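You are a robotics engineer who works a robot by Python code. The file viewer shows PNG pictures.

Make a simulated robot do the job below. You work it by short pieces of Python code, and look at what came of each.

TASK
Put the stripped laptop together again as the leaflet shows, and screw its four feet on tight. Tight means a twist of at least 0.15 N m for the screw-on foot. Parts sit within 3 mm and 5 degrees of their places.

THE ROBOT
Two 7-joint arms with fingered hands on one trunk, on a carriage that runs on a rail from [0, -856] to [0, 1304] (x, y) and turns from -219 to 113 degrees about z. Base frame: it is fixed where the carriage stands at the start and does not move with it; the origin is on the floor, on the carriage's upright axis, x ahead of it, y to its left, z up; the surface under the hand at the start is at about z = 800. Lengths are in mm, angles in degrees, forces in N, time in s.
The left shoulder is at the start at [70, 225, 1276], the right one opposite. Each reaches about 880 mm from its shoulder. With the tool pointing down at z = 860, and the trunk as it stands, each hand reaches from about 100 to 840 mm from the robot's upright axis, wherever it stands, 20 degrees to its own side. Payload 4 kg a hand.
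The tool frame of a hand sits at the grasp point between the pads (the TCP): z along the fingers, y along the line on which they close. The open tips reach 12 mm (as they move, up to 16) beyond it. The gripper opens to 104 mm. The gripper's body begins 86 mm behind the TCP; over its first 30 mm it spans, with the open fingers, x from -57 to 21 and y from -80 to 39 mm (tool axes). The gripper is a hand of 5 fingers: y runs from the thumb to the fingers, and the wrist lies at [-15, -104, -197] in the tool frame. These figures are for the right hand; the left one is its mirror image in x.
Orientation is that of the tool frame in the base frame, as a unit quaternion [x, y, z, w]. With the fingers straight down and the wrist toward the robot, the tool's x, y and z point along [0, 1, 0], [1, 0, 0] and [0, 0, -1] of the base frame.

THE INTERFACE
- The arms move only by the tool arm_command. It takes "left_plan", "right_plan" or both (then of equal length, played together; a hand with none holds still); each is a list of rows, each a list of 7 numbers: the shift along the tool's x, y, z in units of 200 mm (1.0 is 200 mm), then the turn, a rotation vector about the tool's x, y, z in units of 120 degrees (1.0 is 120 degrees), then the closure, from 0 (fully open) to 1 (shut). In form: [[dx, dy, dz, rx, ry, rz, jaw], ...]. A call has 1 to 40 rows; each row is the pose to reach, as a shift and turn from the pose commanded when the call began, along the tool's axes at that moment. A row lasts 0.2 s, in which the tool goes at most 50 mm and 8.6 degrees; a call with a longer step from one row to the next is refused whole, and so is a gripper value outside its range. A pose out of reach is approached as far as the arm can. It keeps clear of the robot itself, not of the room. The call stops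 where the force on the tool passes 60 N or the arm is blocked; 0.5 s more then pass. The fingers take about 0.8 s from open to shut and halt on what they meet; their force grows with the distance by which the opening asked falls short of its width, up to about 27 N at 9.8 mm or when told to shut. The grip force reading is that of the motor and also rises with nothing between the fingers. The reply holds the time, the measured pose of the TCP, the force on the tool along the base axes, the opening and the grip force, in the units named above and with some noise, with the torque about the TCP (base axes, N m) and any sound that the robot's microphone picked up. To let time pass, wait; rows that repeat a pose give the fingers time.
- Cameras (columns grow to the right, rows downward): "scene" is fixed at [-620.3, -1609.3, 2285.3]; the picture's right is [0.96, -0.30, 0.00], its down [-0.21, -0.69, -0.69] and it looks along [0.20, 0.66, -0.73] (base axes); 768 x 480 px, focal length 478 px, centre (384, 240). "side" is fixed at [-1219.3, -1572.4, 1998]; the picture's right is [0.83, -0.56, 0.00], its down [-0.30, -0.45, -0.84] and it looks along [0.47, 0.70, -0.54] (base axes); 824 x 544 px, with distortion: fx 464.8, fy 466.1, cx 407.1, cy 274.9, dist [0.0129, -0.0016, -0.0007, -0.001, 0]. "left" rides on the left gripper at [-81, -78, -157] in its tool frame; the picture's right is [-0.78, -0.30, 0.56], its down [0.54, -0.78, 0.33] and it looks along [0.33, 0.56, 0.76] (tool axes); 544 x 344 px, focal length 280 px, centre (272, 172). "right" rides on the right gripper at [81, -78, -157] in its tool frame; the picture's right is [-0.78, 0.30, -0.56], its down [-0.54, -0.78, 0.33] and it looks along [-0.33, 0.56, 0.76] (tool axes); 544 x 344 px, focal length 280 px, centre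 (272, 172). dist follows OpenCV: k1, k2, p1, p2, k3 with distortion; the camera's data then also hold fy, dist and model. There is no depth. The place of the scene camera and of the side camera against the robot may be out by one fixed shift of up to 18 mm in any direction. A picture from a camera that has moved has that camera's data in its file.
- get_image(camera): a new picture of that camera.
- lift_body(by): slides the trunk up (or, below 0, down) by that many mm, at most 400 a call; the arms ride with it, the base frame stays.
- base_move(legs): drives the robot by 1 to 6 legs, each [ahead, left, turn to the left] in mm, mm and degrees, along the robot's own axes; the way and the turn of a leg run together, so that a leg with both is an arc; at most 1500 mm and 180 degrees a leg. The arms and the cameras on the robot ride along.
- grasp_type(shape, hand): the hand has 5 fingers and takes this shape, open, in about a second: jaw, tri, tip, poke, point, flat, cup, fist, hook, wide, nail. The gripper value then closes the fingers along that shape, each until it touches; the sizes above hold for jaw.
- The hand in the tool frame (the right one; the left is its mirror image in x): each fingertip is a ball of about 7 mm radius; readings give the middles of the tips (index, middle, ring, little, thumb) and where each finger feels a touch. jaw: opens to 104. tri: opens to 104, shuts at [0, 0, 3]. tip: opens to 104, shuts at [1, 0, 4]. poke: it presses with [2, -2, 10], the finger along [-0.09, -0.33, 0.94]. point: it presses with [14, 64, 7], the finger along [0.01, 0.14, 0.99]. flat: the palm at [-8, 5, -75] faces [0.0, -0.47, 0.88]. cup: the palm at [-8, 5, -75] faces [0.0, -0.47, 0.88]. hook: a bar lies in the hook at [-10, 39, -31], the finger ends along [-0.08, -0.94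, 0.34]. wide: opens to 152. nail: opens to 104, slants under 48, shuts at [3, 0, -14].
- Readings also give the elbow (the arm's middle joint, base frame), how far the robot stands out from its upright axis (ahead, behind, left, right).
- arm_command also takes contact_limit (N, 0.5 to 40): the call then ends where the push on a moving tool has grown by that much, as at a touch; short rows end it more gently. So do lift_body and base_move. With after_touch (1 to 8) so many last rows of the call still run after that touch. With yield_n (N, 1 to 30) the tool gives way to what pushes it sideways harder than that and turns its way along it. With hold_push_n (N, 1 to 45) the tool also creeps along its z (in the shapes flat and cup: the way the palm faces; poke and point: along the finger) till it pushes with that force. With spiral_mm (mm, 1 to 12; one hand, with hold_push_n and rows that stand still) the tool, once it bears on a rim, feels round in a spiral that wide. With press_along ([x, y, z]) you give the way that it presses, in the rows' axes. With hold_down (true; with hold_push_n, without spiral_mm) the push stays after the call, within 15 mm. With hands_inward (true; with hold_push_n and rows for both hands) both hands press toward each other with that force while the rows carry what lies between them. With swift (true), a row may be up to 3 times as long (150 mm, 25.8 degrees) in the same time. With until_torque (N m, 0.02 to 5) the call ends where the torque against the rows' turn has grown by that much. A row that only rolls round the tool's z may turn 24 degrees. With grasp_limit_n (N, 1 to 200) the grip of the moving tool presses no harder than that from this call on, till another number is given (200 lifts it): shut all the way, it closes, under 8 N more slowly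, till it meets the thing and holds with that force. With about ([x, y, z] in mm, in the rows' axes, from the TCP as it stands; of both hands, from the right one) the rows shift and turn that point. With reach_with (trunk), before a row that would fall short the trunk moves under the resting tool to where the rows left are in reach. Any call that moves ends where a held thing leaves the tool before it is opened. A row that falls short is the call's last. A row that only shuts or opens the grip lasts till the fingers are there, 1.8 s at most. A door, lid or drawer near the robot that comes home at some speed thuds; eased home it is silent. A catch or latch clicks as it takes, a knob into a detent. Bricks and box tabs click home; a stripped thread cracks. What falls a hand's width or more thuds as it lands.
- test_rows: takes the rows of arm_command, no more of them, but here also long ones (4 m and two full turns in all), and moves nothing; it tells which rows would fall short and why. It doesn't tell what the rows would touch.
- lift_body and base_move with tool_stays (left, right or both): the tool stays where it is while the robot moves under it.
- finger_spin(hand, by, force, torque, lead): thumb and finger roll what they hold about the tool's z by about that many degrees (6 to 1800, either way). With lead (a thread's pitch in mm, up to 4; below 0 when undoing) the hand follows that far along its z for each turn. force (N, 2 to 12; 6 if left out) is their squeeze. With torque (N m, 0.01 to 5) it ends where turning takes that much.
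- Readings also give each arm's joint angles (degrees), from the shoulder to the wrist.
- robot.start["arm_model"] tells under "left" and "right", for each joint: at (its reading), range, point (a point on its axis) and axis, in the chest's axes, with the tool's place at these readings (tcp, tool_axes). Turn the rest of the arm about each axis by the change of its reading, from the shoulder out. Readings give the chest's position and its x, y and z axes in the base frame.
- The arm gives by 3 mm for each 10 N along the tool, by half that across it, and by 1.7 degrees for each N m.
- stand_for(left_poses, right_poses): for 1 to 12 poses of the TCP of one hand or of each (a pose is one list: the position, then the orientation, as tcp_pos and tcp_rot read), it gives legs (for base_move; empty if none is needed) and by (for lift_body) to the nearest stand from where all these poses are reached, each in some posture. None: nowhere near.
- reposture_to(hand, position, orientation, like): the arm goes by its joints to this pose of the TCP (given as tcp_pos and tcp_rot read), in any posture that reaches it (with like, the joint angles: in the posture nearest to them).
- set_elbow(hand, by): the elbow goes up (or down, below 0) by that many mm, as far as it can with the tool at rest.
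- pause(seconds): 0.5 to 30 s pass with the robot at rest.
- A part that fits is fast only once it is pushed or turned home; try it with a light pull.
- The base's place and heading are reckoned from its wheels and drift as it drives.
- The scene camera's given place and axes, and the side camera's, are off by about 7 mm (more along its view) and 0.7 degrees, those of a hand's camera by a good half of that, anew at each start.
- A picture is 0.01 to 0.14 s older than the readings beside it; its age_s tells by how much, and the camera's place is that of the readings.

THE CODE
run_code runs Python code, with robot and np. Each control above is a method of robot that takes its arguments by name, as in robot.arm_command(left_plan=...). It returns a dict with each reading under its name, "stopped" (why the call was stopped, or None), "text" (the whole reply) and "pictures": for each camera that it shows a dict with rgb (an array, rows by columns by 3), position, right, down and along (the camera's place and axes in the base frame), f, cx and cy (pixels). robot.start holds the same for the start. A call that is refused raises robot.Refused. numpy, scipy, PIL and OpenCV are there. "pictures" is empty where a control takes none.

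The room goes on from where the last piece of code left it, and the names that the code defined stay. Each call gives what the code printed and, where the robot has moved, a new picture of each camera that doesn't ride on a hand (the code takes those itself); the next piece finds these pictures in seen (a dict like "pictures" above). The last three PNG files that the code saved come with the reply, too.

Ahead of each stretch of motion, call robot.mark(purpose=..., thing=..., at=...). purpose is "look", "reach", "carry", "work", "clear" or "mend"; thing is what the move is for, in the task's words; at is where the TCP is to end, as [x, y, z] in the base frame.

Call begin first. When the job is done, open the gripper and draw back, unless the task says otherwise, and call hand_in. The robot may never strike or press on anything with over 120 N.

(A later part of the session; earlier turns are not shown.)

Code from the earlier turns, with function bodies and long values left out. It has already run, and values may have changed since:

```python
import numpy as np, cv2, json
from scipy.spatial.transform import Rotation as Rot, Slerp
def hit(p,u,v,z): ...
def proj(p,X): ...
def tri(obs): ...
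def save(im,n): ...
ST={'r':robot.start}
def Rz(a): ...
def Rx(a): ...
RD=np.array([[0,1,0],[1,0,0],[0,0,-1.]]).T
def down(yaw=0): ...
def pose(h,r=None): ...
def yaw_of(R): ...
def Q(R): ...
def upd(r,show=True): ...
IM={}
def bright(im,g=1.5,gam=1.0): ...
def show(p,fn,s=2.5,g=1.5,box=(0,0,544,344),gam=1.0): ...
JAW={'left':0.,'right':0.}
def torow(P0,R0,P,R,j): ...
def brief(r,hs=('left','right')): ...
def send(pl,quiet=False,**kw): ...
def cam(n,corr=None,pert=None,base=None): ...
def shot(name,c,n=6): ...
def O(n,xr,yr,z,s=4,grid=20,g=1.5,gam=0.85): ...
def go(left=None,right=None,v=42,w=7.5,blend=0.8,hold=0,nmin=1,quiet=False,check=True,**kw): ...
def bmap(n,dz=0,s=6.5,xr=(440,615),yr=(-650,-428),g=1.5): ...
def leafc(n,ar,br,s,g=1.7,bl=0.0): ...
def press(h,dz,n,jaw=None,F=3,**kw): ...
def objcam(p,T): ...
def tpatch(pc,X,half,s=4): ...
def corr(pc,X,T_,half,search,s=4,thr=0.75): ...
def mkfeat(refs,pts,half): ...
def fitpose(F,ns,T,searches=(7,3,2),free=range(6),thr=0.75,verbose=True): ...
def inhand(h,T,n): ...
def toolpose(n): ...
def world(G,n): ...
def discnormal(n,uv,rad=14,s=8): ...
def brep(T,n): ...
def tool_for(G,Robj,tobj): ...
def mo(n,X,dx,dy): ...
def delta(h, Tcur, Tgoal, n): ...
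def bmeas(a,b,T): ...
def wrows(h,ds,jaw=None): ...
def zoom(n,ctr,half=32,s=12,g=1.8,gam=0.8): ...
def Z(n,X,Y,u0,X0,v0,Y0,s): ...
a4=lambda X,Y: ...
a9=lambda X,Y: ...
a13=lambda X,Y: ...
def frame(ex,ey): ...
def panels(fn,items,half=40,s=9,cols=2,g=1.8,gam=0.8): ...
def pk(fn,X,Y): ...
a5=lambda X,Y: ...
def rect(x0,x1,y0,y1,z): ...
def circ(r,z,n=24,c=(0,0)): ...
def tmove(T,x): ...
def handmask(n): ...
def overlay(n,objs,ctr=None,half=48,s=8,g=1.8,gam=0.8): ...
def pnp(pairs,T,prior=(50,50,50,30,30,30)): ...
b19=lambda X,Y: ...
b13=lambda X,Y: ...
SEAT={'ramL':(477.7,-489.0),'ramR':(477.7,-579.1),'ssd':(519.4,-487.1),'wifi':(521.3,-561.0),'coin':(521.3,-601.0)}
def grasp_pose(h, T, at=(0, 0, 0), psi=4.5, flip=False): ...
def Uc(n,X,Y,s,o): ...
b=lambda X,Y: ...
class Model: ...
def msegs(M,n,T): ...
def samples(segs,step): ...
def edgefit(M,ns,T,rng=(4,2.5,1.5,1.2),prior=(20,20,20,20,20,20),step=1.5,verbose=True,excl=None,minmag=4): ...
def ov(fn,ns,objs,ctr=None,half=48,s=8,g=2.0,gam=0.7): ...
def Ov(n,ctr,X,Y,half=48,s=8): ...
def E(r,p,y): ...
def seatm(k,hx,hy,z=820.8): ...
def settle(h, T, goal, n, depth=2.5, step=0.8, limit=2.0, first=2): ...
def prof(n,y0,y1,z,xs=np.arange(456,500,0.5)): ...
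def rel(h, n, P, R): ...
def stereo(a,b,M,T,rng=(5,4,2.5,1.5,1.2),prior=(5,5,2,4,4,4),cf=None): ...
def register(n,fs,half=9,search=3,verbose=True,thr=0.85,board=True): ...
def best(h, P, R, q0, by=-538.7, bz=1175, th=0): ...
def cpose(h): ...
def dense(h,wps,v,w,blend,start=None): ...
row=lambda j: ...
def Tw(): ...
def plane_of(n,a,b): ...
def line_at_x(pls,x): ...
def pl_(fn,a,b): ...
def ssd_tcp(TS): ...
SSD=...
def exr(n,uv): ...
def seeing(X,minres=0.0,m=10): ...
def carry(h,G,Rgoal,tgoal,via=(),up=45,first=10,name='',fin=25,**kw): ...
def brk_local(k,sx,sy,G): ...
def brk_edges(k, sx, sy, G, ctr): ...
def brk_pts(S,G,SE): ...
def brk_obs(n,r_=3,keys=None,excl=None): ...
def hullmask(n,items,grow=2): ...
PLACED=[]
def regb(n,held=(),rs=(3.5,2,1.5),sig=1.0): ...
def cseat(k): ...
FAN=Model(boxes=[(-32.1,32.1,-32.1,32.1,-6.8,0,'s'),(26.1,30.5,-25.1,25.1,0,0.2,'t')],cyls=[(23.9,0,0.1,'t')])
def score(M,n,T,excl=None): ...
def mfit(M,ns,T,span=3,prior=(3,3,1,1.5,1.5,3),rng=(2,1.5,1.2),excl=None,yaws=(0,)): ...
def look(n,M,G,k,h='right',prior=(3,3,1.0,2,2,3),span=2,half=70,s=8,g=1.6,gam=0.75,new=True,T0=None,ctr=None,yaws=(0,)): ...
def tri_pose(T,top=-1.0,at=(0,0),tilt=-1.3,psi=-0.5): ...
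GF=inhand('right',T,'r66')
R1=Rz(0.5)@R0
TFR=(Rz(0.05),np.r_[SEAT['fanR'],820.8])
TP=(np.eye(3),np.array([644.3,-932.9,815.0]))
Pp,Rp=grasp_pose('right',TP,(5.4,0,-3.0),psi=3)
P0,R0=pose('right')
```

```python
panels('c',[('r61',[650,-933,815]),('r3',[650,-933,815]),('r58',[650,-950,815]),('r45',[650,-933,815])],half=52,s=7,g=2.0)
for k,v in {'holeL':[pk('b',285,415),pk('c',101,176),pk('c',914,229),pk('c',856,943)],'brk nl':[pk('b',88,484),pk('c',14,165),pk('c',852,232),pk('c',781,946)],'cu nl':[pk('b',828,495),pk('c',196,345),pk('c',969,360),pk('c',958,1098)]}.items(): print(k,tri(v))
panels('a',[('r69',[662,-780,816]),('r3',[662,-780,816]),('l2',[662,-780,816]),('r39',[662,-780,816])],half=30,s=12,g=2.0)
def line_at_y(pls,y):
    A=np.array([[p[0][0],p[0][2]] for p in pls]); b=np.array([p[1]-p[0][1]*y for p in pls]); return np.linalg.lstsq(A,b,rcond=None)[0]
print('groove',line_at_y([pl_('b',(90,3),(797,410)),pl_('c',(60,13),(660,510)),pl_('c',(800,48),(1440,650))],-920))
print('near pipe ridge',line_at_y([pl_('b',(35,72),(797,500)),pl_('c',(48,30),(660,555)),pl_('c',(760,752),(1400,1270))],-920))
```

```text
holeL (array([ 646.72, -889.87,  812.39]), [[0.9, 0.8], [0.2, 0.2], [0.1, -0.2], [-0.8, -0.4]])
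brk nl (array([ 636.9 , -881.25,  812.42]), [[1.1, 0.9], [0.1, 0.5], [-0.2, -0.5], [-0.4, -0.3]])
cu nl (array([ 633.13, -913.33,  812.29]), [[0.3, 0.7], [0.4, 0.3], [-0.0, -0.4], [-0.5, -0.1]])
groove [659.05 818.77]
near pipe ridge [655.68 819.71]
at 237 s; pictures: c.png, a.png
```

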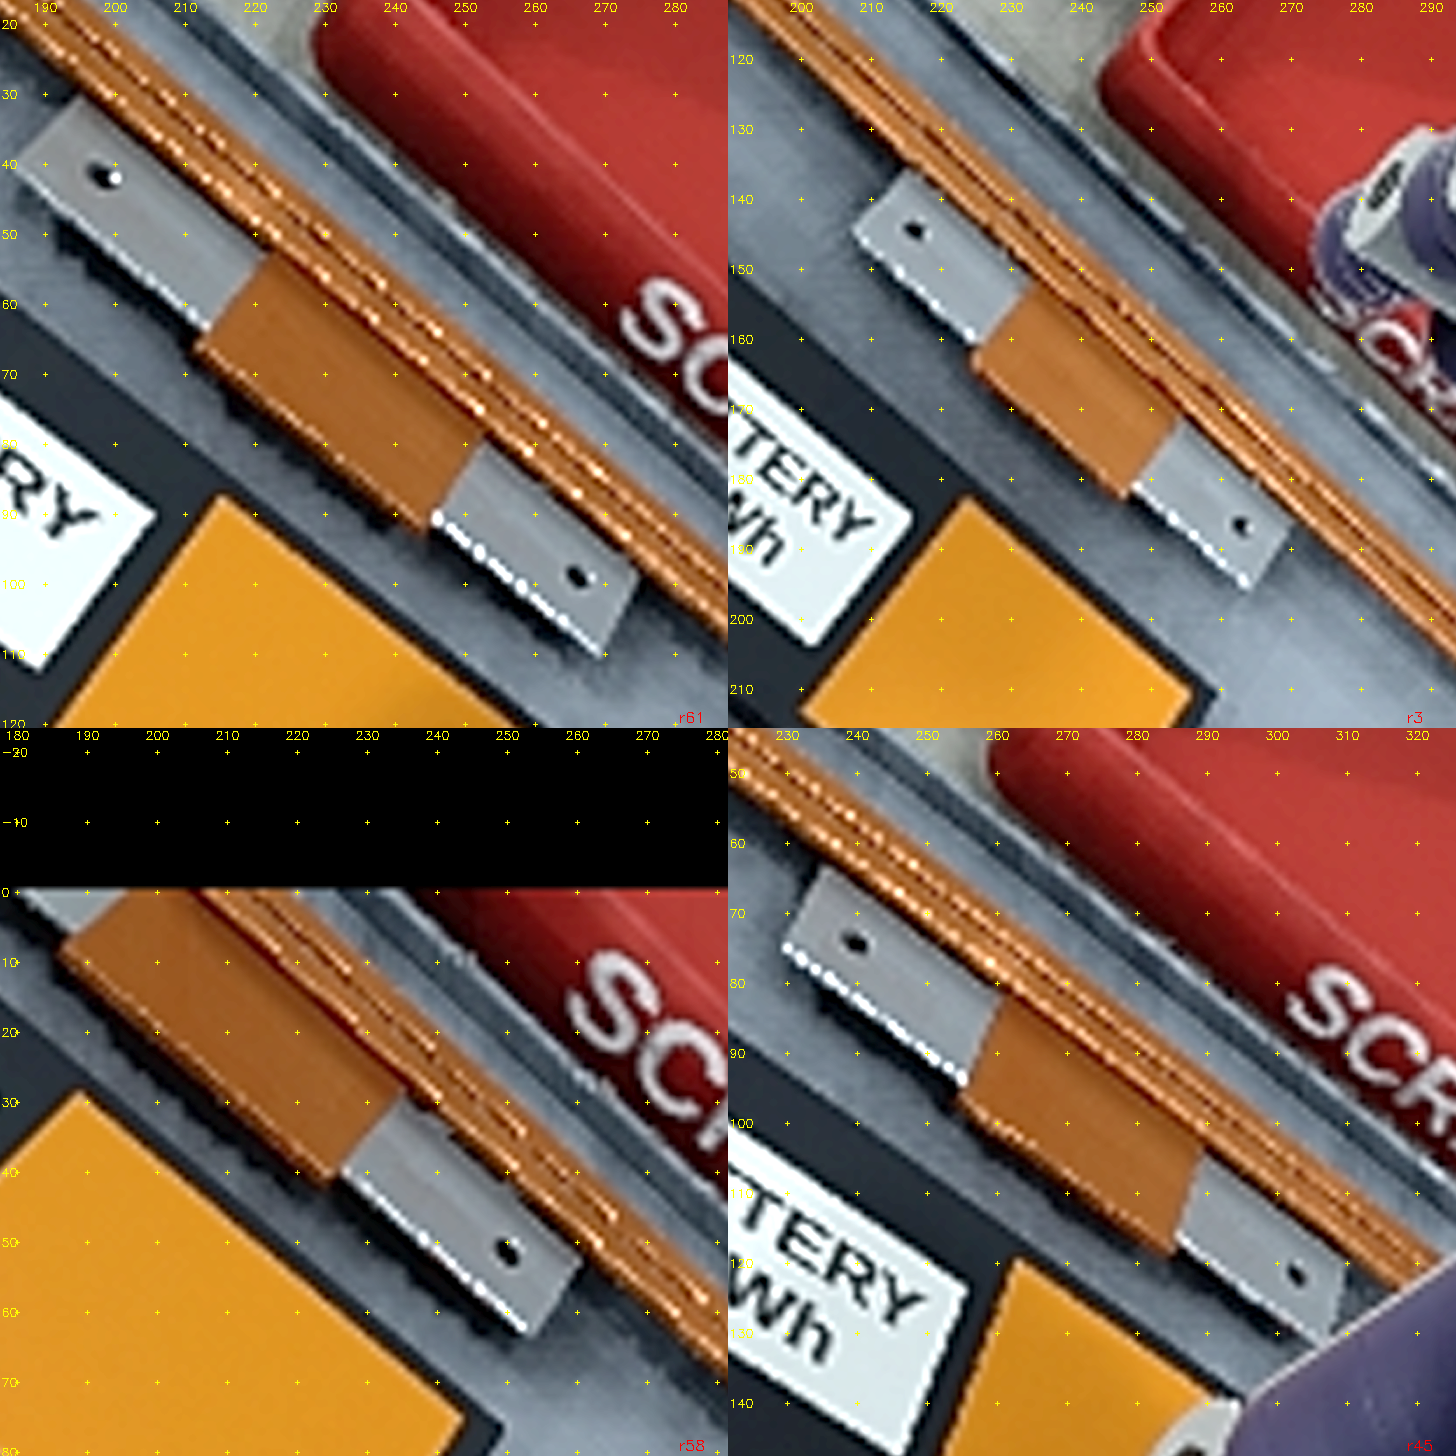

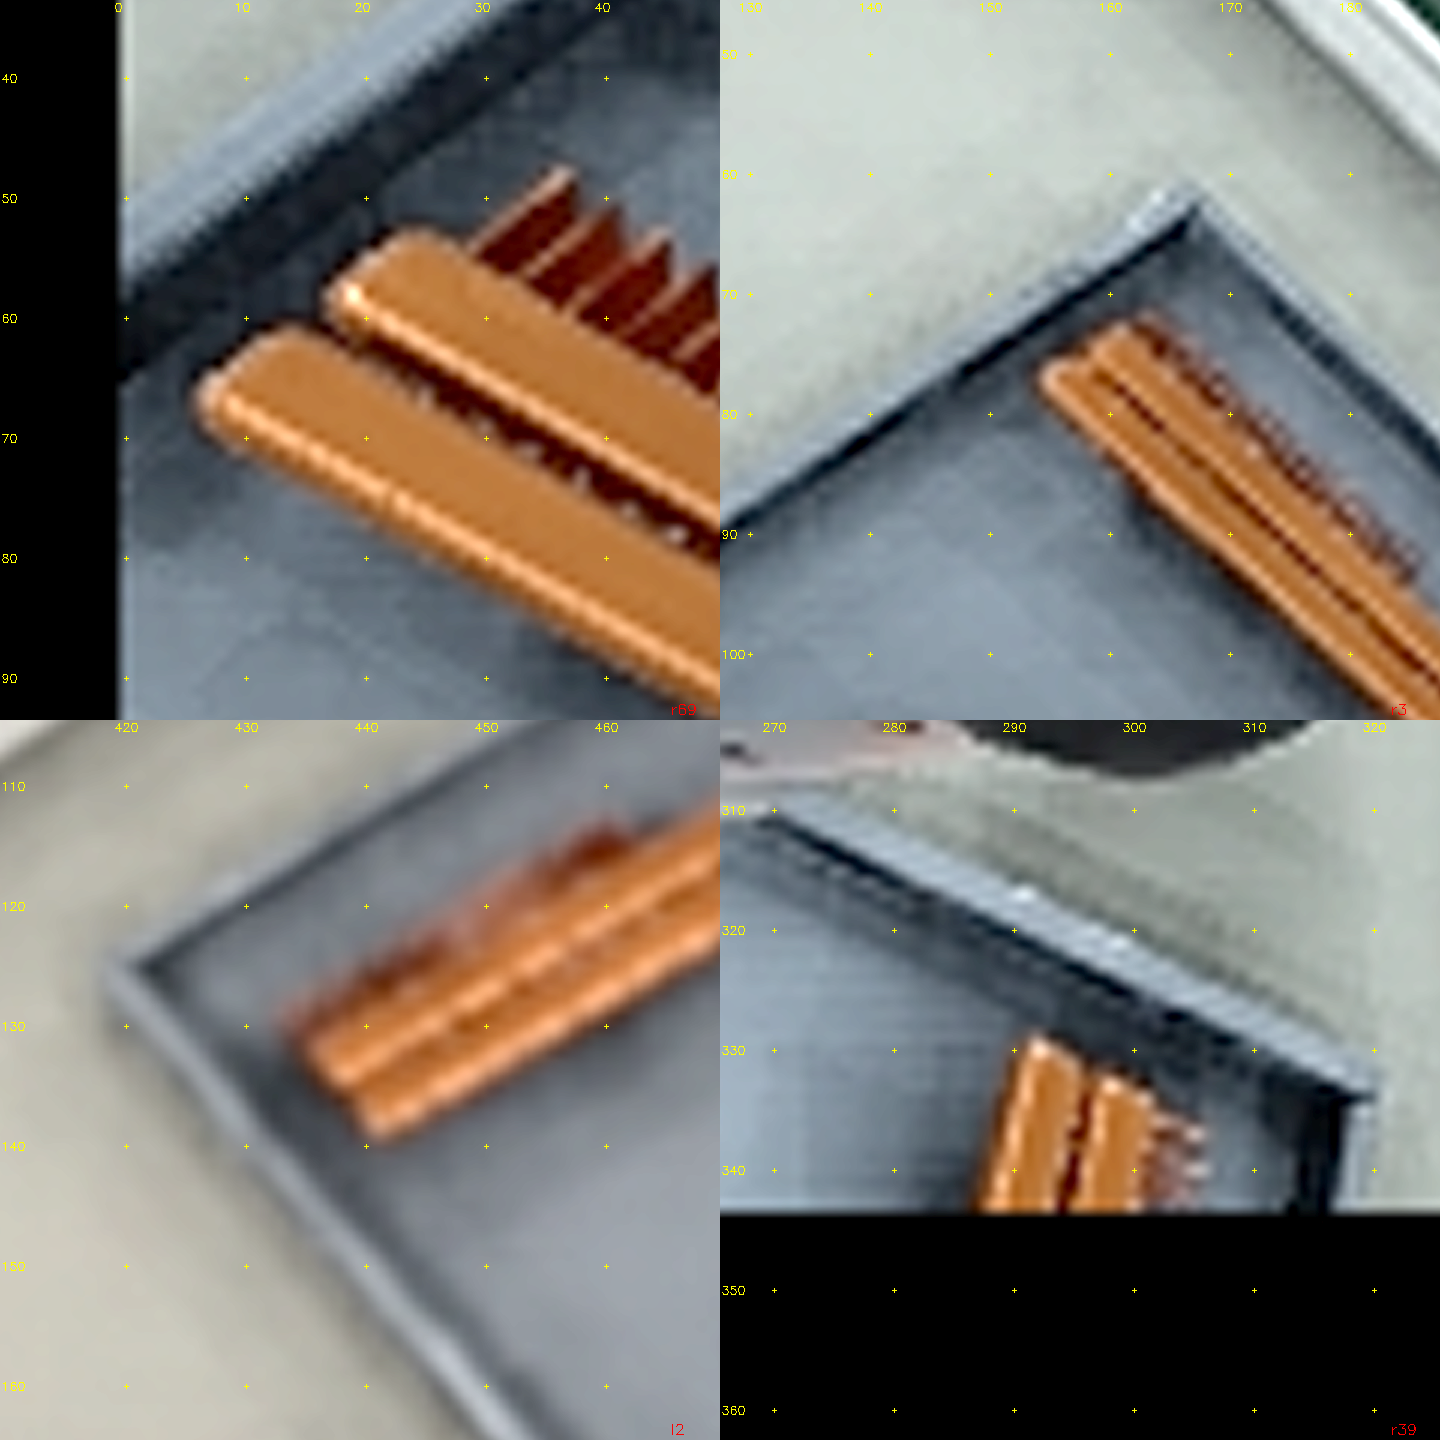

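```python
for k,v in {'near pipe corner':[(222,400),(1050,376),(380,1125),(1038,1047)],'far pipe near corner':[(350,295),(1095,352),(340,1078),(1110,1086)],'far pipe far corner':[(412,232),(1128,325),(302,1052),(1150,1097)],'fin tip':[(570,170),(1152,315),(282,1022),(1195,1120)],'rim corner':[(1195,187),(105,967),(1375,1090)]}.items(): print(k,tri([pk('a',*p) for p in v]))
for z in (810,811,812.4,814): print(z,hit(*pk('b',285,415),z),hit(*pk('b',828,495),z),hit(*pk('b',88,484),z))
```

```text
near pipe corner (array([ 656.41, -778.88,  817.16]), [[0.9, 0.7], [-0.4, -0.2], [0.1, -0.3], [0.0, -0.3]])
far pipe near corner (array([ 663.42, -779.06,  817.05]), [[1.4, 1.5], [-0.2, -0.7], [0.2, -0.3], [-0.2, -0.5]])
far pipe far corner (array([ 668.63, -778.29,  816.15]), [[2.5, 1.0], [-0.9, -0.3], [0.4, -0.2], [0.4, -0.5]])
fin tip (array([ 674.76, -778.66,  814.08]), [[-1.0, 2.5], [0.1, -0.5], [-0.3, -0.4], [0.1, 0.1]])
rim corner (array([ 693.85, -769.81,  810.69]), [[0.0, 0.2], [0.2, -0.6], [-0.3, -1.1]])
810 [ 647.92 -889.63  810.  ] [ 634.2  -913.74  810.  ] [ 637.95 -880.8   810.  ]
811 [ 647.49 -889.43  811.  ] [ 633.86 -913.39  811.  ] [ 637.59 -880.65  811.  ]
812.4 [ 646.9  -889.15  812.4 ] [ 633.38 -912.91  812.4 ] [ 637.07 -880.45  812.4 ]
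814 [ 646.21 -888.84  814.  ] [ 632.82 -912.36  814.  ] [ 636.49 -880.21  814.  ]
at 237 s; pictures: none, as the robot has not moved
```

```python
import inspect
shot('r70','right',6)
save(np.hstack([bright(cv2.resize(IM['r70']['rgb'],None,fx=2,fy=2,interpolation=cv2.INTER_CUBIC),1.4,0.8)]),'a.png')
save(O('r70',(600,720),(-1100,-770),812.4,s=4),'b.png')
save(zoom('r70',(651,-933,812),half=50,s=10),'c.png')
print(toolpose('r70')); brief(ST['r'])
print(ST['r']['right_fingertips'])
```

```text
(array([ 651.47, -934.95,  825.17]), array([[ 0.04,  1.  , -0.  ],
       [ 1.  , -0.04,  0.  ],
       [ 0.  , -0.  , -1.  ]]))
t=236.7 stopped=None
 left [ 447.8 -119.   918.9] yaw -0.1 tilt 0.4 F [1.0, -0.4, -0.1] T [0.01, 0.0, 0.05] gap 71.8 grip 0.0 q [107, 96, -118, 123, 60, -49, 37]
 right [ 651.4 -936.4  825.7] yaw -2.8 tilt 0.2 F [0.4, 0.1, 0.2] T [0.03, -0.01, 0.0] gap 44.8 grip 0.1 q [60, 58, -73, 80, 57, -46, 33]
  | right joints allow a turn about the tool's z of: [120.0, -80.0]
[[1.2, 30.0, -14.4], [-9.0, -3.4, -47.0], [-25.7, -7.2, -56.5], [-36.5, -7.5, -61.7], [0.8, -30.1, -13.9]]
at 237 s; pictures: a.png, b.png, c.png
```

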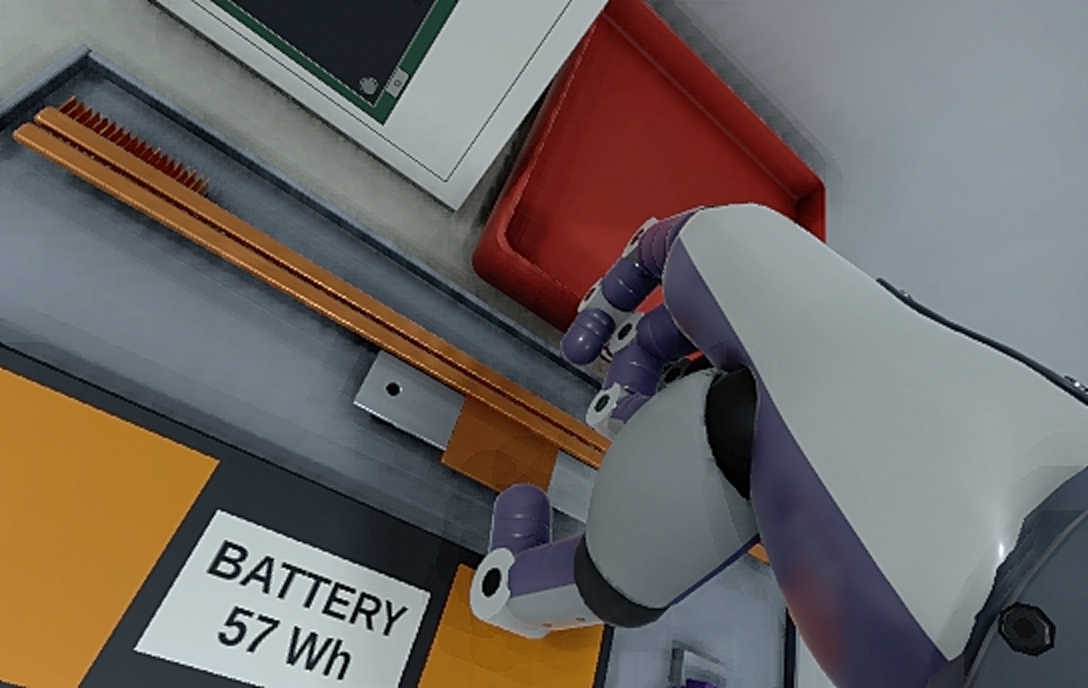

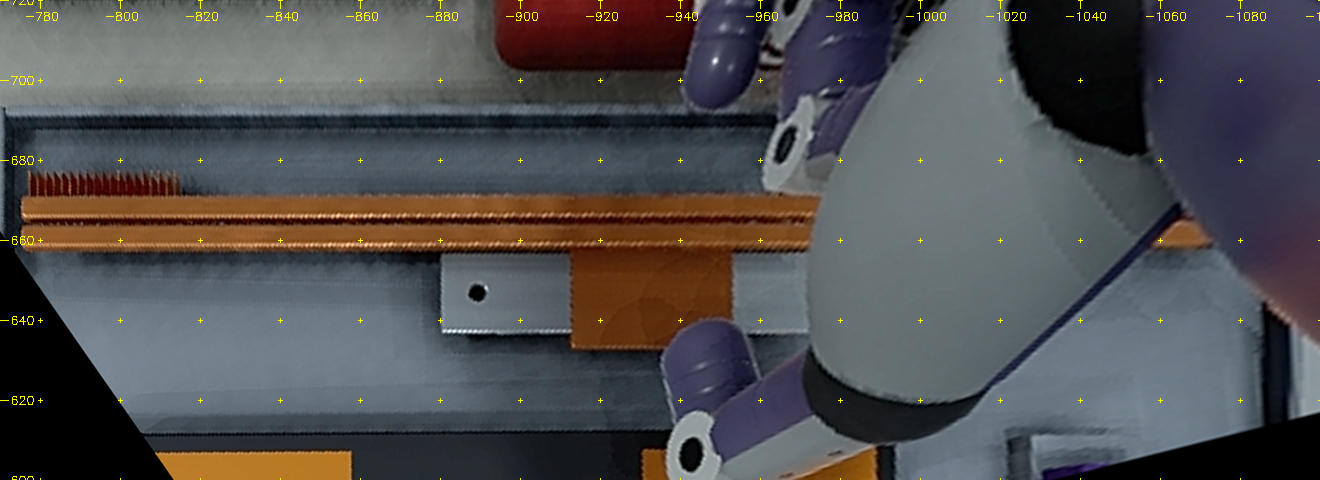

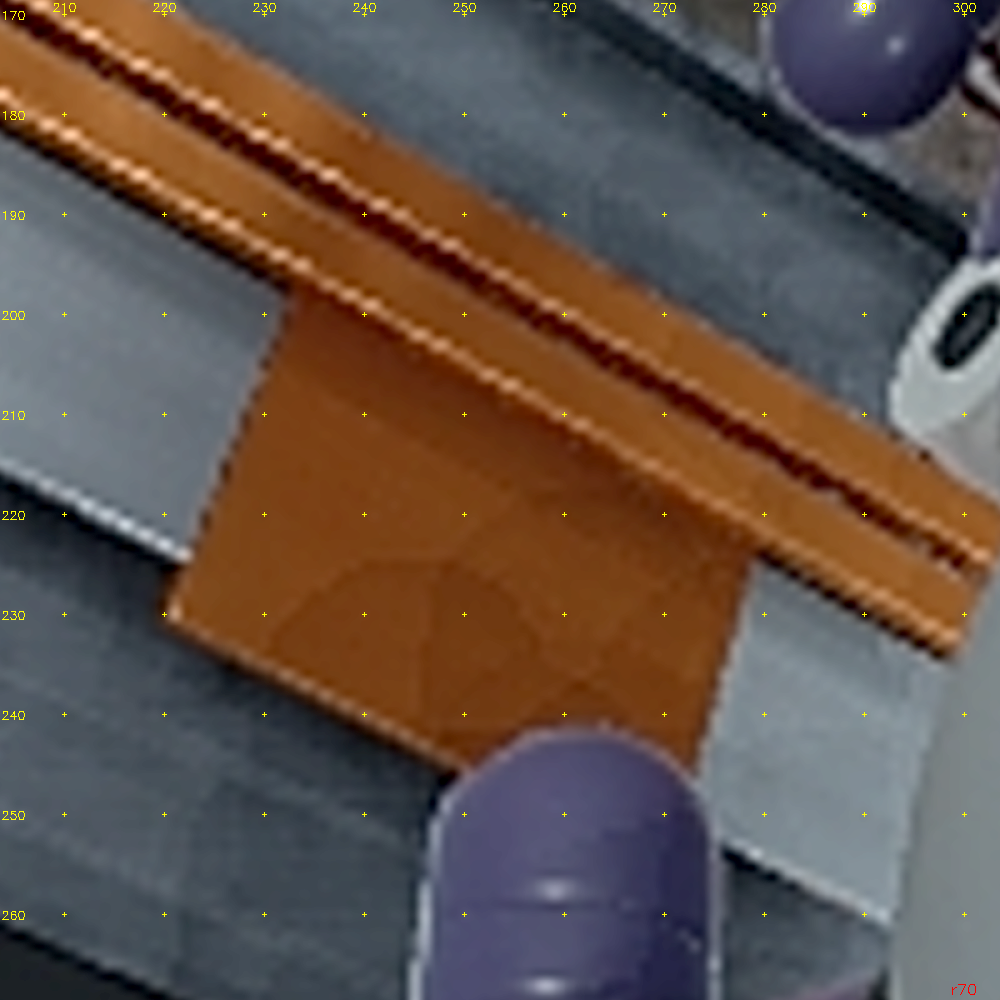

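```python
for k,v in list(globals().items()):
    if isinstance(v,tuple) and len(v)==2 and isinstance(v[0],np.ndarray) and v[0].shape==(3,3) and isinstance(v[1],np.ndarray) and np.linalg.norm(v[1])<80:
        Rw=RD@v[0]
        print(k,'t',v[1],'rpy if tool straight down',Rot.from_matrix(Rw).as_euler('xyz',degrees=True))
print(vars(SSD))
```

```text
G8 t [ -1.68 -32.86  -7.09] rpy if tool straight down [ 0.22  0.93 -0.16]
G12 t [  0.18 -32.83  -6.24] rpy if tool straight down [ 0.1   0.72 -8.4 ]
G13 t [ -3.29 -33.62  -3.46] rpy if tool straight down [ 1.97 -2.56 -4.21]
G14 t [ -1.04 -33.08  -4.65] rpy if tool straight down [ 5.2   0.1  -5.91]
I3 t [0. 0. 0.] rpy if tool straight down [180.   0.  90.]
G2 t [-4.5 -1.  -7.9] rpy if tool straight down [ 8.53  1.69 -2.52]
GW t [-3.16 -1.38 -6.93] rpy if tool straight down [ 9.79  2.6  -3.35]
GS t [ 2.53 -1.41  3.6 ] rpy if tool straight down [ -0.46 -11.1  -90.22]
GF t [ 2.66  0.71 -1.4 ] rpy if tool straight down [-6.4   0.51  0.72]
G1 t [ 2.7   0.75 -1.09] rpy if tool straight down [-6.32  1.26  0.35]
{'boxes': [(-11, 11, -40, 40, -1.6, 0, 's'), (-8.7, 8.7, 11.3, 34.7, 0, 1.5, 't'), (-8.7, 8.7, -14.5, 9.3, 0, 1.5, 't'), (-8.7, 8.7, -33.3, -17.8, 0, 1.5, 't')], 'lines': [((-9, -36, 0), (9, -36, 0))], 'cyls': []}
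at 237 s; pictures: none, as the robot has not moved
```

```python
HP=Model(boxes=[(-9.8,10,-52,52,-1.5,0,'t'),(-13.6,10,-20,20,-2,0.0,'t'),(8.7,14.7,-155,155,1,5,'t'),(16.5,22.7,-155,155,1,5,'t')])
Rt=Rx(7)@down(-2.8)
Pt=np.array([651.3,-932.8,809.6])-Rt@np.array([1.6,0,-6.8])
Pg,Rg=rel('right','r70',Pt,Rt); print(Pg)
robot.mark(purpose='reach',thing='heat pipe',at=Pg.tolist())
r=go(right=[(Pg+[0,0,11],Rg,0.55,8),(Pg,Rg,0.55,3)],contact_limit=2.5,hold=1)
print(r.get('right_touch')); shot('r71','right',6); print(toolpose('r71')[0])
save(zoom('r71',(651,-933,812),half=60,s=8),'a.png')
```

```text
[ 651.15 -935.01  803.19]
t=238.8 stopped=stopped in row 8 (right hand): the force on the tool changed by as much as was asked; the commanded pose now lies on the row's line, as far along as the tool got
 right [ 652.1 -933.6  806.7] yaw -3.1 tilt 6.6 F [2.4, -0.8, 1.9] T [-0.01, 0.07, 0.02] gap 47.8 grip 0.0 q [58, 57, -72, 75, 65, -41, 28]
  | right_touch: [-, -, -, -, [-1.6, -39.6, -8.4]]
  | right joints allow a turn about the tool's z of: [120.0, -70.0]
  | stopped in row 8 (right hand): the force on the tool changed by as much as was asked; the commanded pose now lies on the row's line, as far along as the tool got
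[None, None, None, None, [-1.6, -39.6, -8.4]]
[ 651.74 -934.8   807.69]
at 239 s; pictures: scene, side, a.png
```

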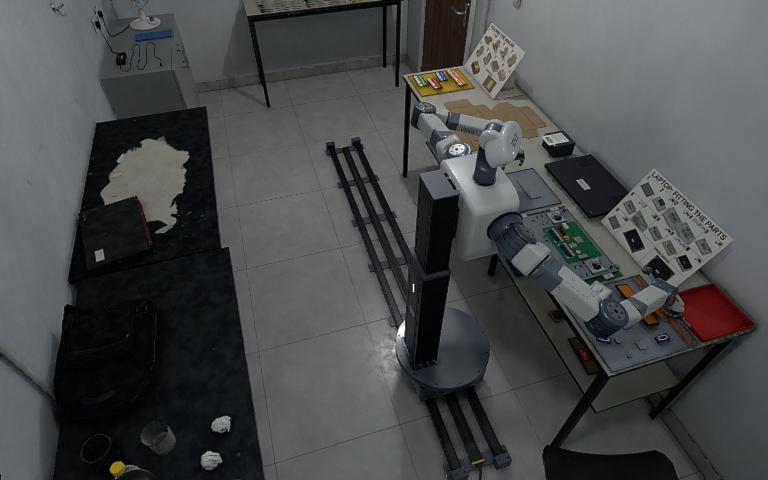

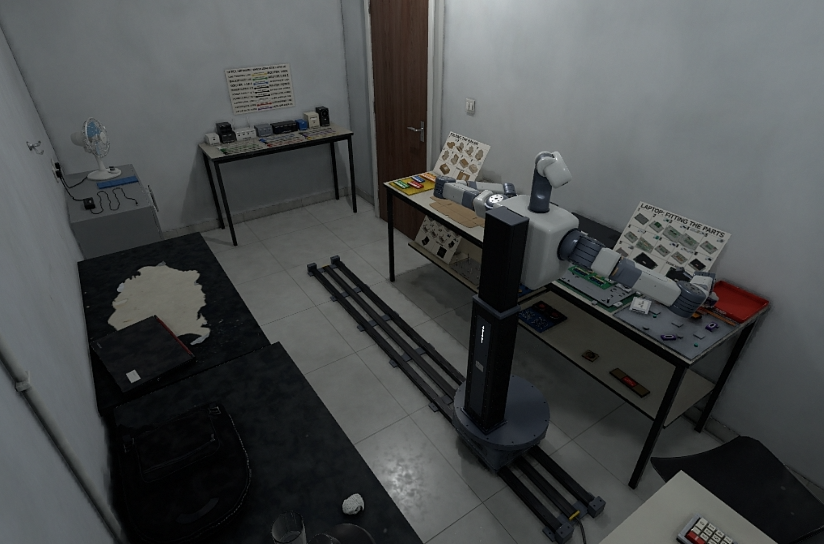

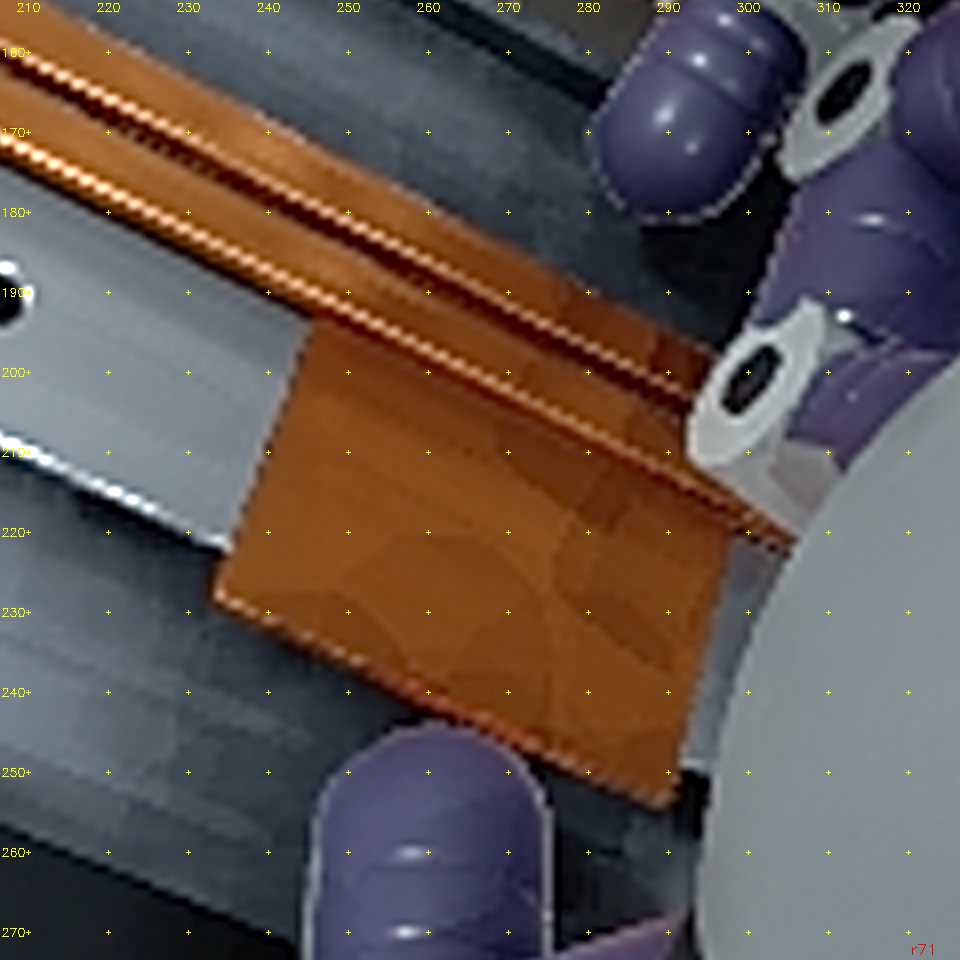

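```python
save(bright(cv2.resize(IM['r71']['rgb'],None,fx=2,fy=2,interpolation=cv2.INTER_CUBIC),1.4,0.8),'a.png')
panels('b',[('r71',(665,-782,817)),('r70',(665,-782,817)),('r71',(650,-890,813)),('r70',(650,-890,813))],half=30,s=9,cols=2)
print(ST['r']['right_fingertips'])
```

```text
[[0.7, 30.1, -14.4], [-9.0, -3.4, -47.0], [-25.7, -7.2, -56.5], [-36.5, -7.5, -61.7], [1.6, -32.2, -14.2]]
at 239 s; pictures: a.png, b.png
```

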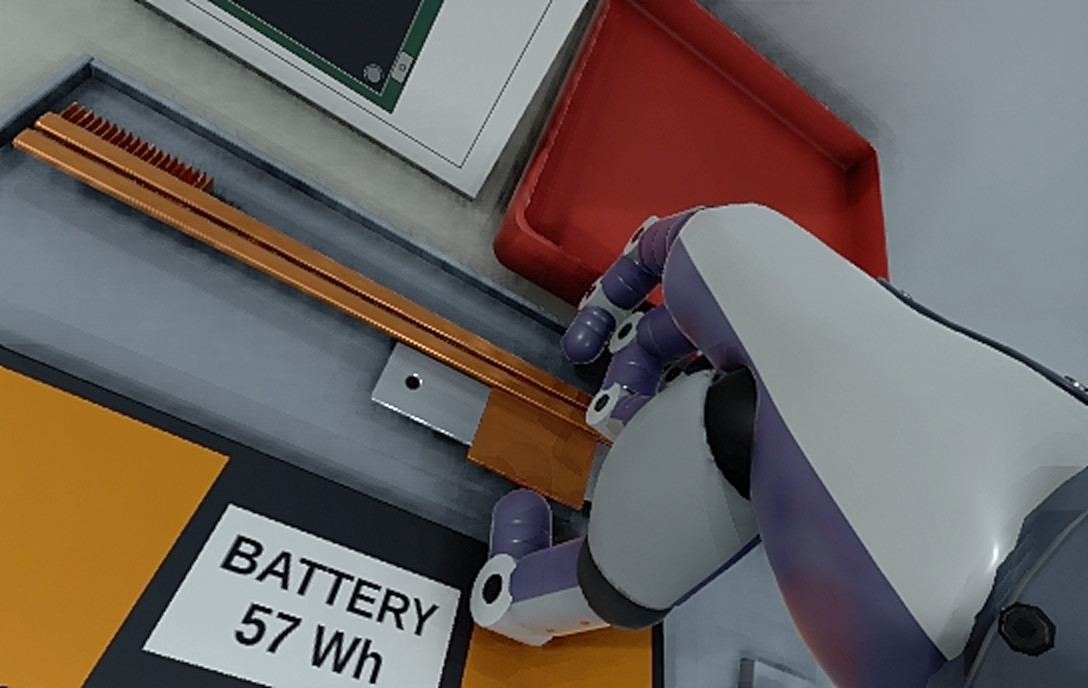

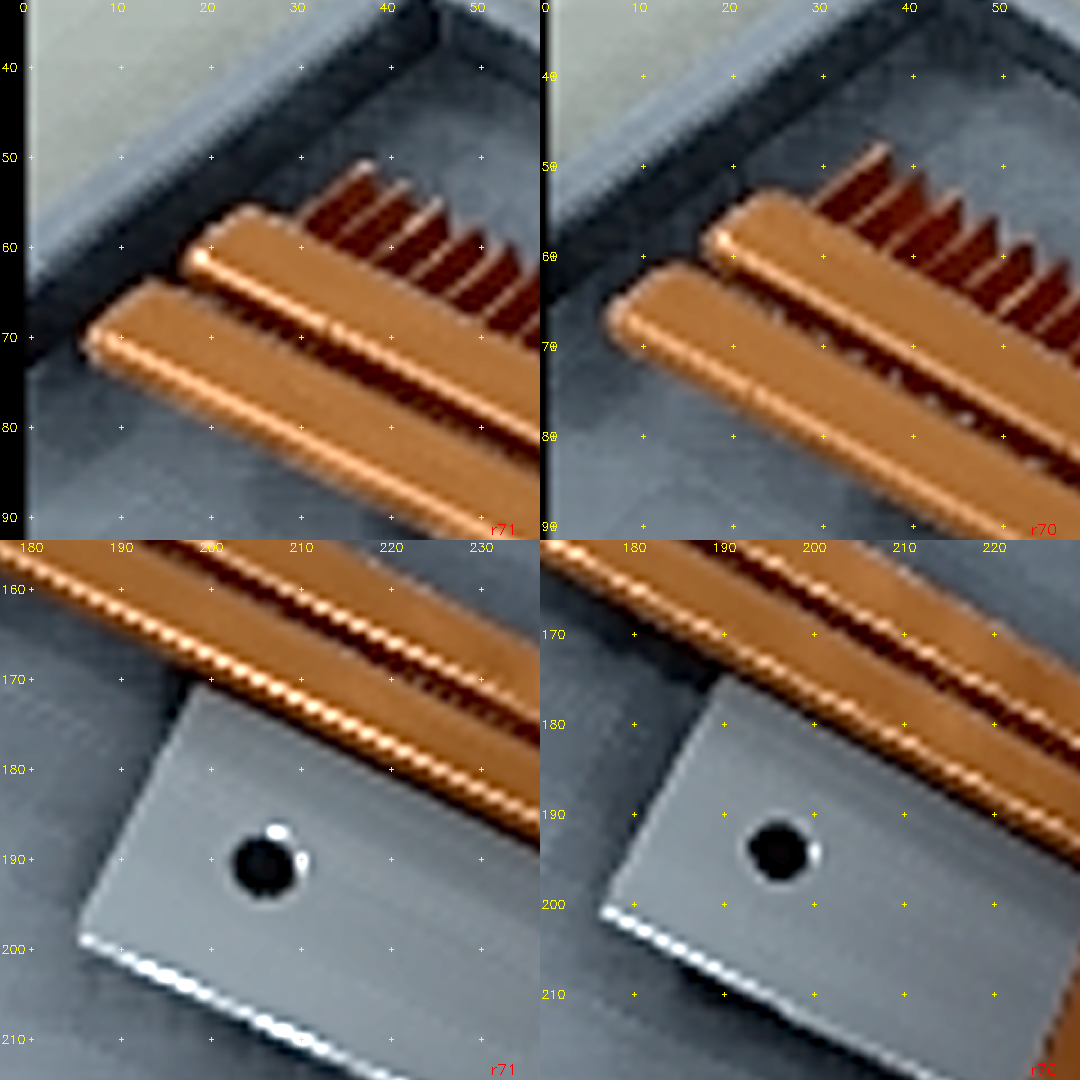

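```python
for n in ['r1','r2','r3','r40','r45','r58','r61','r62','r63','r64','r65','r66','r69','r71']:
    if n in IM:
        c=cam(n); print(n,c['position'],proj(c,np.array([640,-900,812.])))
```

```text
r1 [ 240.21 -894.36 1240.41] [214.44  86.79]
r2 [ 240.15 -892.81 1142.56] [238.28  54.81]
r3 [ 429.8 -880.  1126. ] [219.13 152.58]
r40 [ 419.92 -872.49  991.83] [249.07  62.43]
r45 [ 419.24 -859.31 1011.16] [245.06  84.31]
r58 [ 413.69 -967.16  991.5 ] [177.35  -4.95]
r61 [ 419.27 -924.76 1019.8 ] [203.64  53.06]
r62 [ 409.36 -930.63  974.92] [230.69  14.05]
r63 [ 413.01 -950.81  965.08] [233.54   4.33]
r64 [ 411.92 -949.71  964.59] [234.85   5.01]
r65 [ 413.31 -950.11  974.98] [227.85  13.5 ]
r66 [ 464.87 -628.15  988.3 ] [446.9  232.79]
r69 [ 576.65 -856.29  977.04] [206.49 211.7 ]
r71 [ 577.99 -873.23  967.75] [214.82 207.5 ]
at 239 s; pictures: none, as the robot has not moved
```

```python
panels('a',[('r71',(645,-900,812)),('r45',(645,-900,812)),('r61',(645,-900,812)),('r40',(645,-900,812))],half=36,s=8,cols=2,g=1.5)
```

```text
at 239 s; pictures: a.png
```

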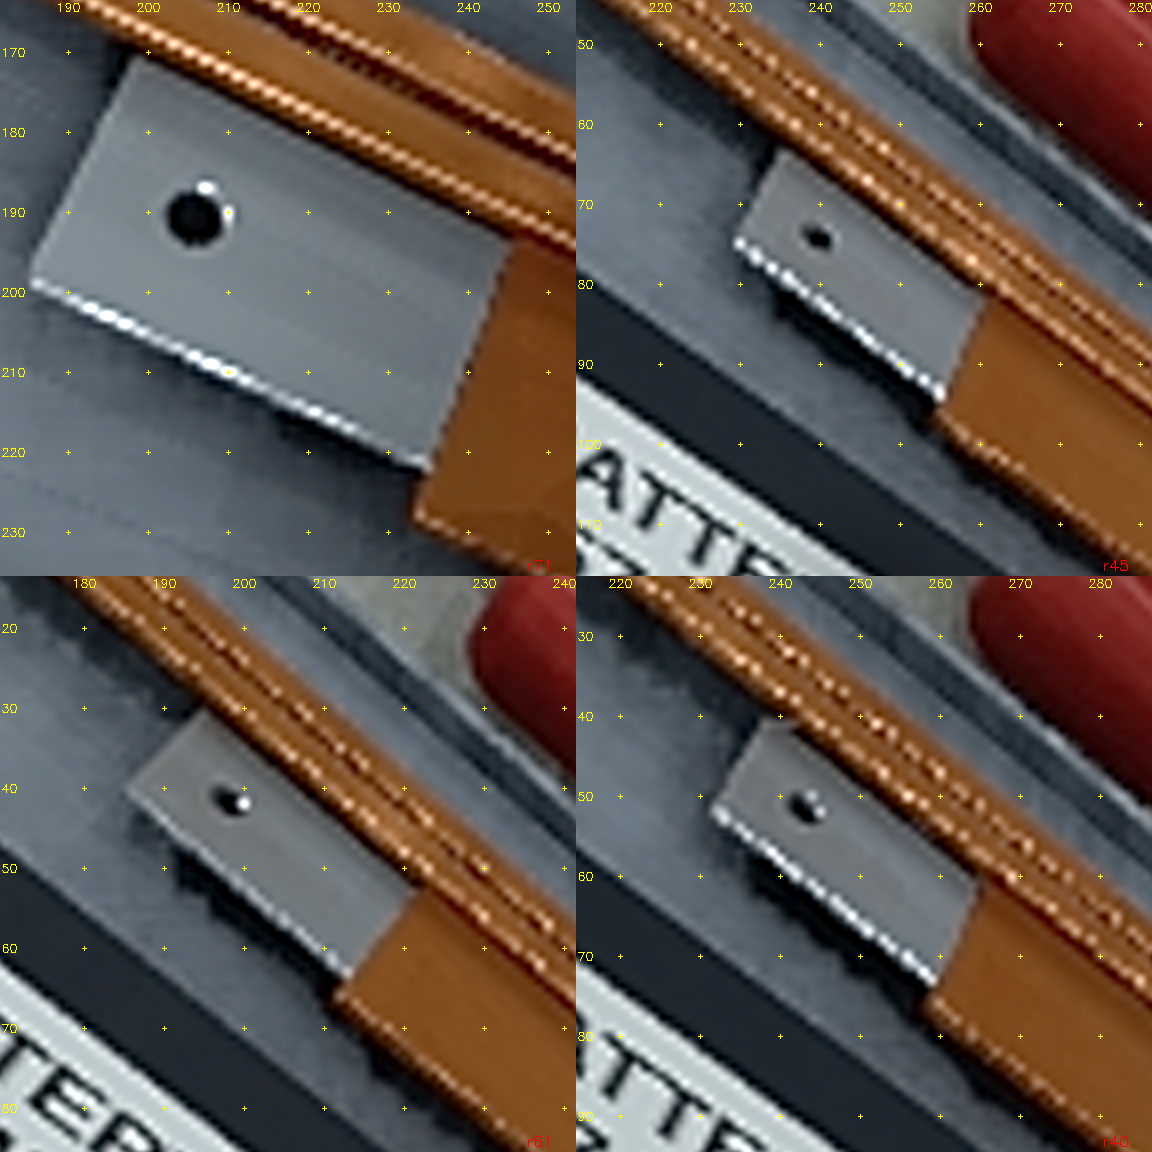

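```python
pts={'brk near corner':[(32,284),(738,243),(128,792),(714,812)],
'hole':[(196,216),(818,237),(230,801),(805,807)],
'brk/block near':[(430,468),(942,394),(350,972),(935,982)],
'block corner':[(416,514),(936,413),(337,994),(926,1003)],
'block/pipe':[(510,240),(984,292),(416,890),(980,878)],
'brk/pipe':[(136,56),(779,150),(204,708),(762,716)]}
for k,v in pts.items(): print(k,*tri([pk('a',*p) for p in v]))
```

```text
brk near corner [ 636.46 -882.03  812.75] [[-1.4, -0.0], [-0.4, 0.1], [0.7, 0.6], [0.5, -0.5]]
hole [ 646.58 -890.49  812.84] [[-1.1, -0.0], [-0.1, -0.1], [0.5, 0.4], [0.3, -0.1]]
brk/block near [ 636.26 -913.38  813.34] [[-1.9, -0.1], [0.0, 0.0], [0.6, 0.7], [0.6, -0.4]]
block corner [ 632.77 -913.68  812.91] [[-1.9, -0.1], [-0.2, 0.3], [0.7, 0.4], [0.7, -0.4]]
block/pipe [ 656.01 -913.05  813.69] [[-1.5, -0.2], [-0.2, 0.4], [0.6, -0.1], [0.5, -0.0]]
brk/pipe [ 656.65 -881.31  811.87] [[-1.3, -0.2], [-0.1, -0.2], [0.3, 1.0], [0.6, -0.4]]
at 239 s; pictures: none, as the robot has not moved
```

```python
Pt=np.array([662.9,-933.1,813.0])-Rt@np.array([2.2,0,-6.8])
Pg,Rg=rel('right','r71',Pt,Rt); print(Pg)
robot.mark(purpose='reach',thing='heat pipe',at=Pg.tolist())
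P0,R0=pose('right')
r=go(right=[(P0+[3,0,2.5],Rg,0.60,5),(Pg+[0,0,3.5],Rg,0.77,6)],hold=1)
shot('r72','right',5); print(toolpose('r72')[0], r['right_fingertips'])
save(zoom('r72',(660,-933,812),half=60,s=8),'a.png')
```

```text
[ 663.15 -933.25  804.99]
t=240.4 stopped=None
 right [ 663.1 -935.3  808.9] yaw -3.2 tilt 7.7 F [0.3, -0.3, -0.5] T [0.01, 0.02, 0.03] gap 23.8 grip 0.0 q [58, 56, -71, 72, 68, -40, 25]
  | right joints allow a turn about the tool's z of: [110.0, -60.0]
[ 662.81 -935.16  809.96] [[2.4, 18.1, -13.5], [-9.3, -4.1, -49.3], [-25.7, -7.2, -56.5], [-35.5, -7.6, -62.2], [2.3, -20.3, -15.3]]
at 240 s; pictures: scene, side, a.png
```

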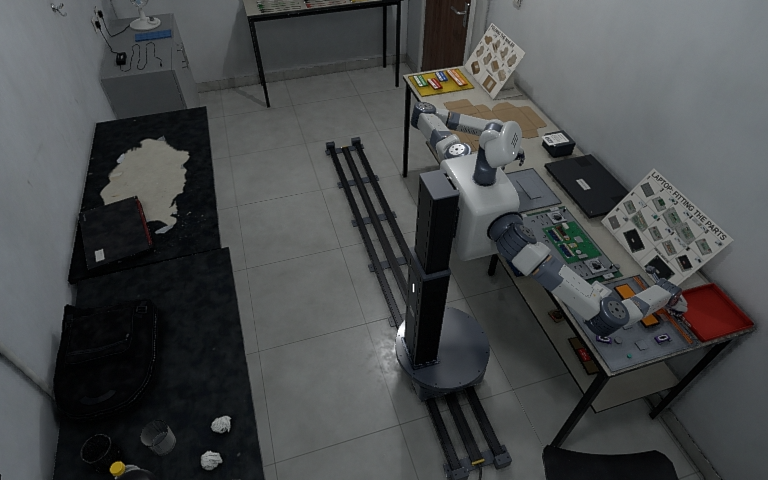

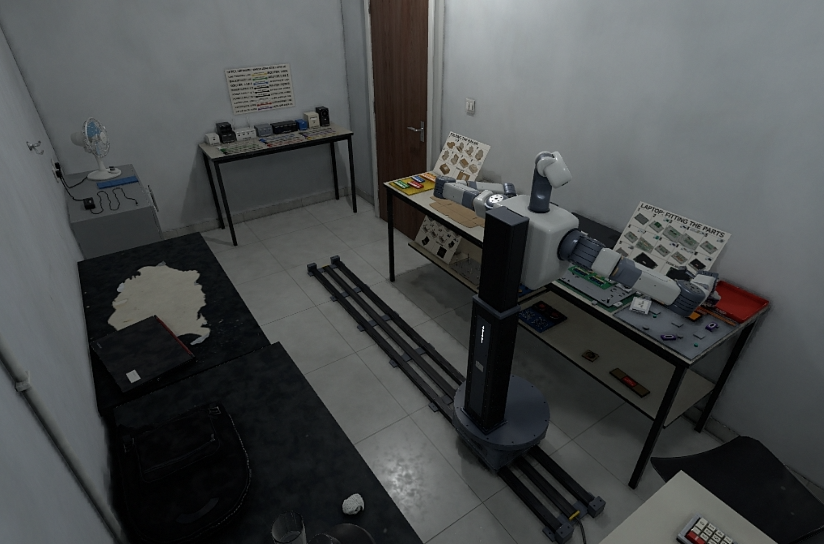

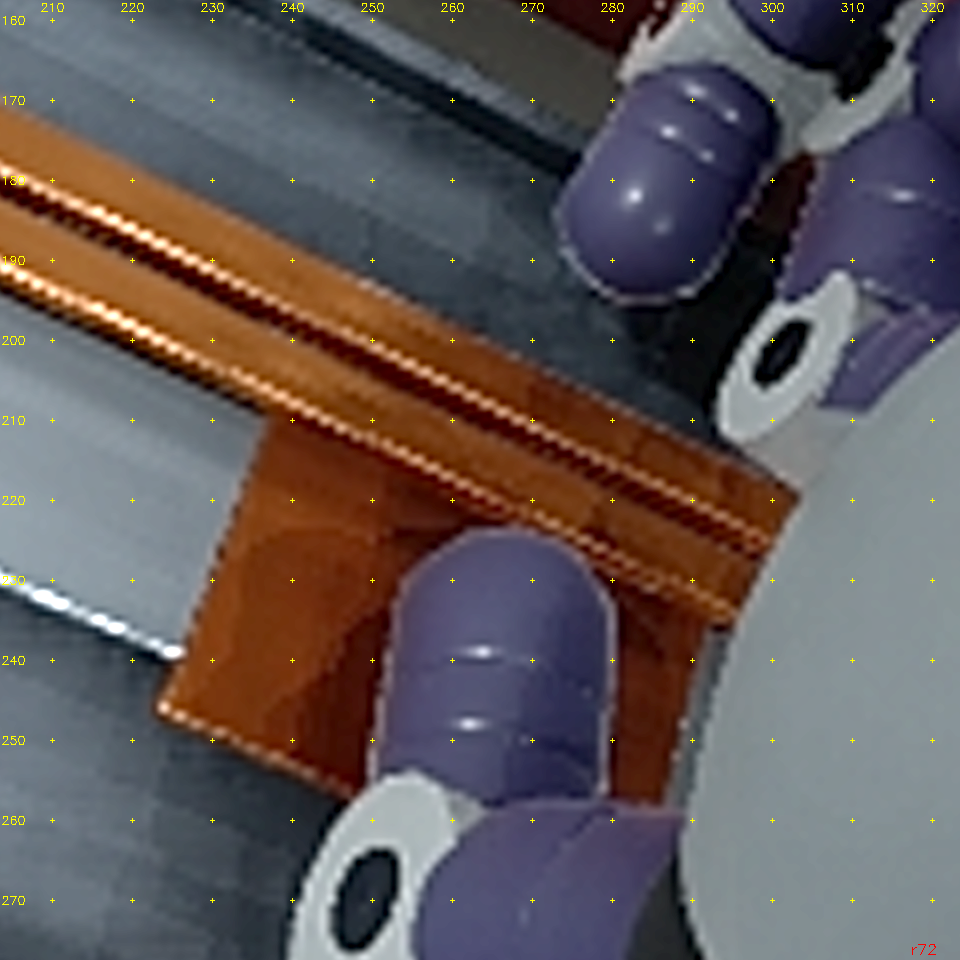

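```python
r=send(wrows('right',[(0,0,-z) for z in (1.5,3,4,5,6,7)]),contact_limit=2.0)
print(r.get('right_touch'))
r=press('right',0,2,jaw=1.0,F=2.5,grasp_limit_n=8)
print(r.get('right_touch'),r['right_fingertips'])
shot('r73','right',5); print(toolpose('r73')[0])
save(zoom('r73',(660,-933,812),half=60,s=8),'a.png')
save(bright(cv2.resize(IM['r73']['rgb'],None,fx=2,fy=2,interpolation=cv2.INTER_CUBIC),1.4,0.8),'b.png')
```

```text
t=241.7 stopped=stopped in row 4 (right hand): the force on the tool changed by as much as was asked; the commanded pose now lies on the row's line, as far along as the tool got
 right [ 662.7 -935.1  805.9] yaw -3.2 tilt 7.7 F [0.3, 0.6, 0.0] T [0.0, 0.01, 0.02] gap 23.9 grip 0.1 q [58, 56, -71, 72, 68, -40, 25]
  | right_touch: [-, -, -, -, [-1.5, -21.8, -7.0]]
  | right joints allow a turn about the tool's z of: [110.0, -60.0]
  | stopped in row 4 (right hand): the force on the tool changed by as much as was asked; the commanded pose now lies on the row's line, as far along as the tool got
[None, None, None, None, [-1.5, -21.8, -7.0]]
t=243.8 stopped=None
 right [ 663.2 -934.8  806.1] yaw -3.2 tilt 7.6 F [-0.1, -0.4, 3.2] T [0.02, -0.01, 0.03] gap 7.2 grip 7.7 q [58, 55, -71, 72, 68, -40, 25]
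  | left_mean force: [0.31, -0.07, 0.0]
  | right_mean force: [-0.05, -0.8, 3.13]
  | right_touch: [[-0.8, 5.4, -7.9], -, -, -, [-0.3, -7.9, -7.9]]
  | right joints allow a turn about the tool's z of: [110.0, -60.0]
[[-0.8, 5.4, -7.9], None, None, None, [-0.3, -7.9, -7.9]] [[2.7, 9.9, -14.1], [-7.8, -4.4, -57.2], [-25.3, -6.2, -64.4], [-35.8, -7.0, -68.9], [2.4, -13.7, -15.5]]
[ 663.5  -935.3   808.03]
at 244 s; pictures: scene, side, a.png, b.png
```

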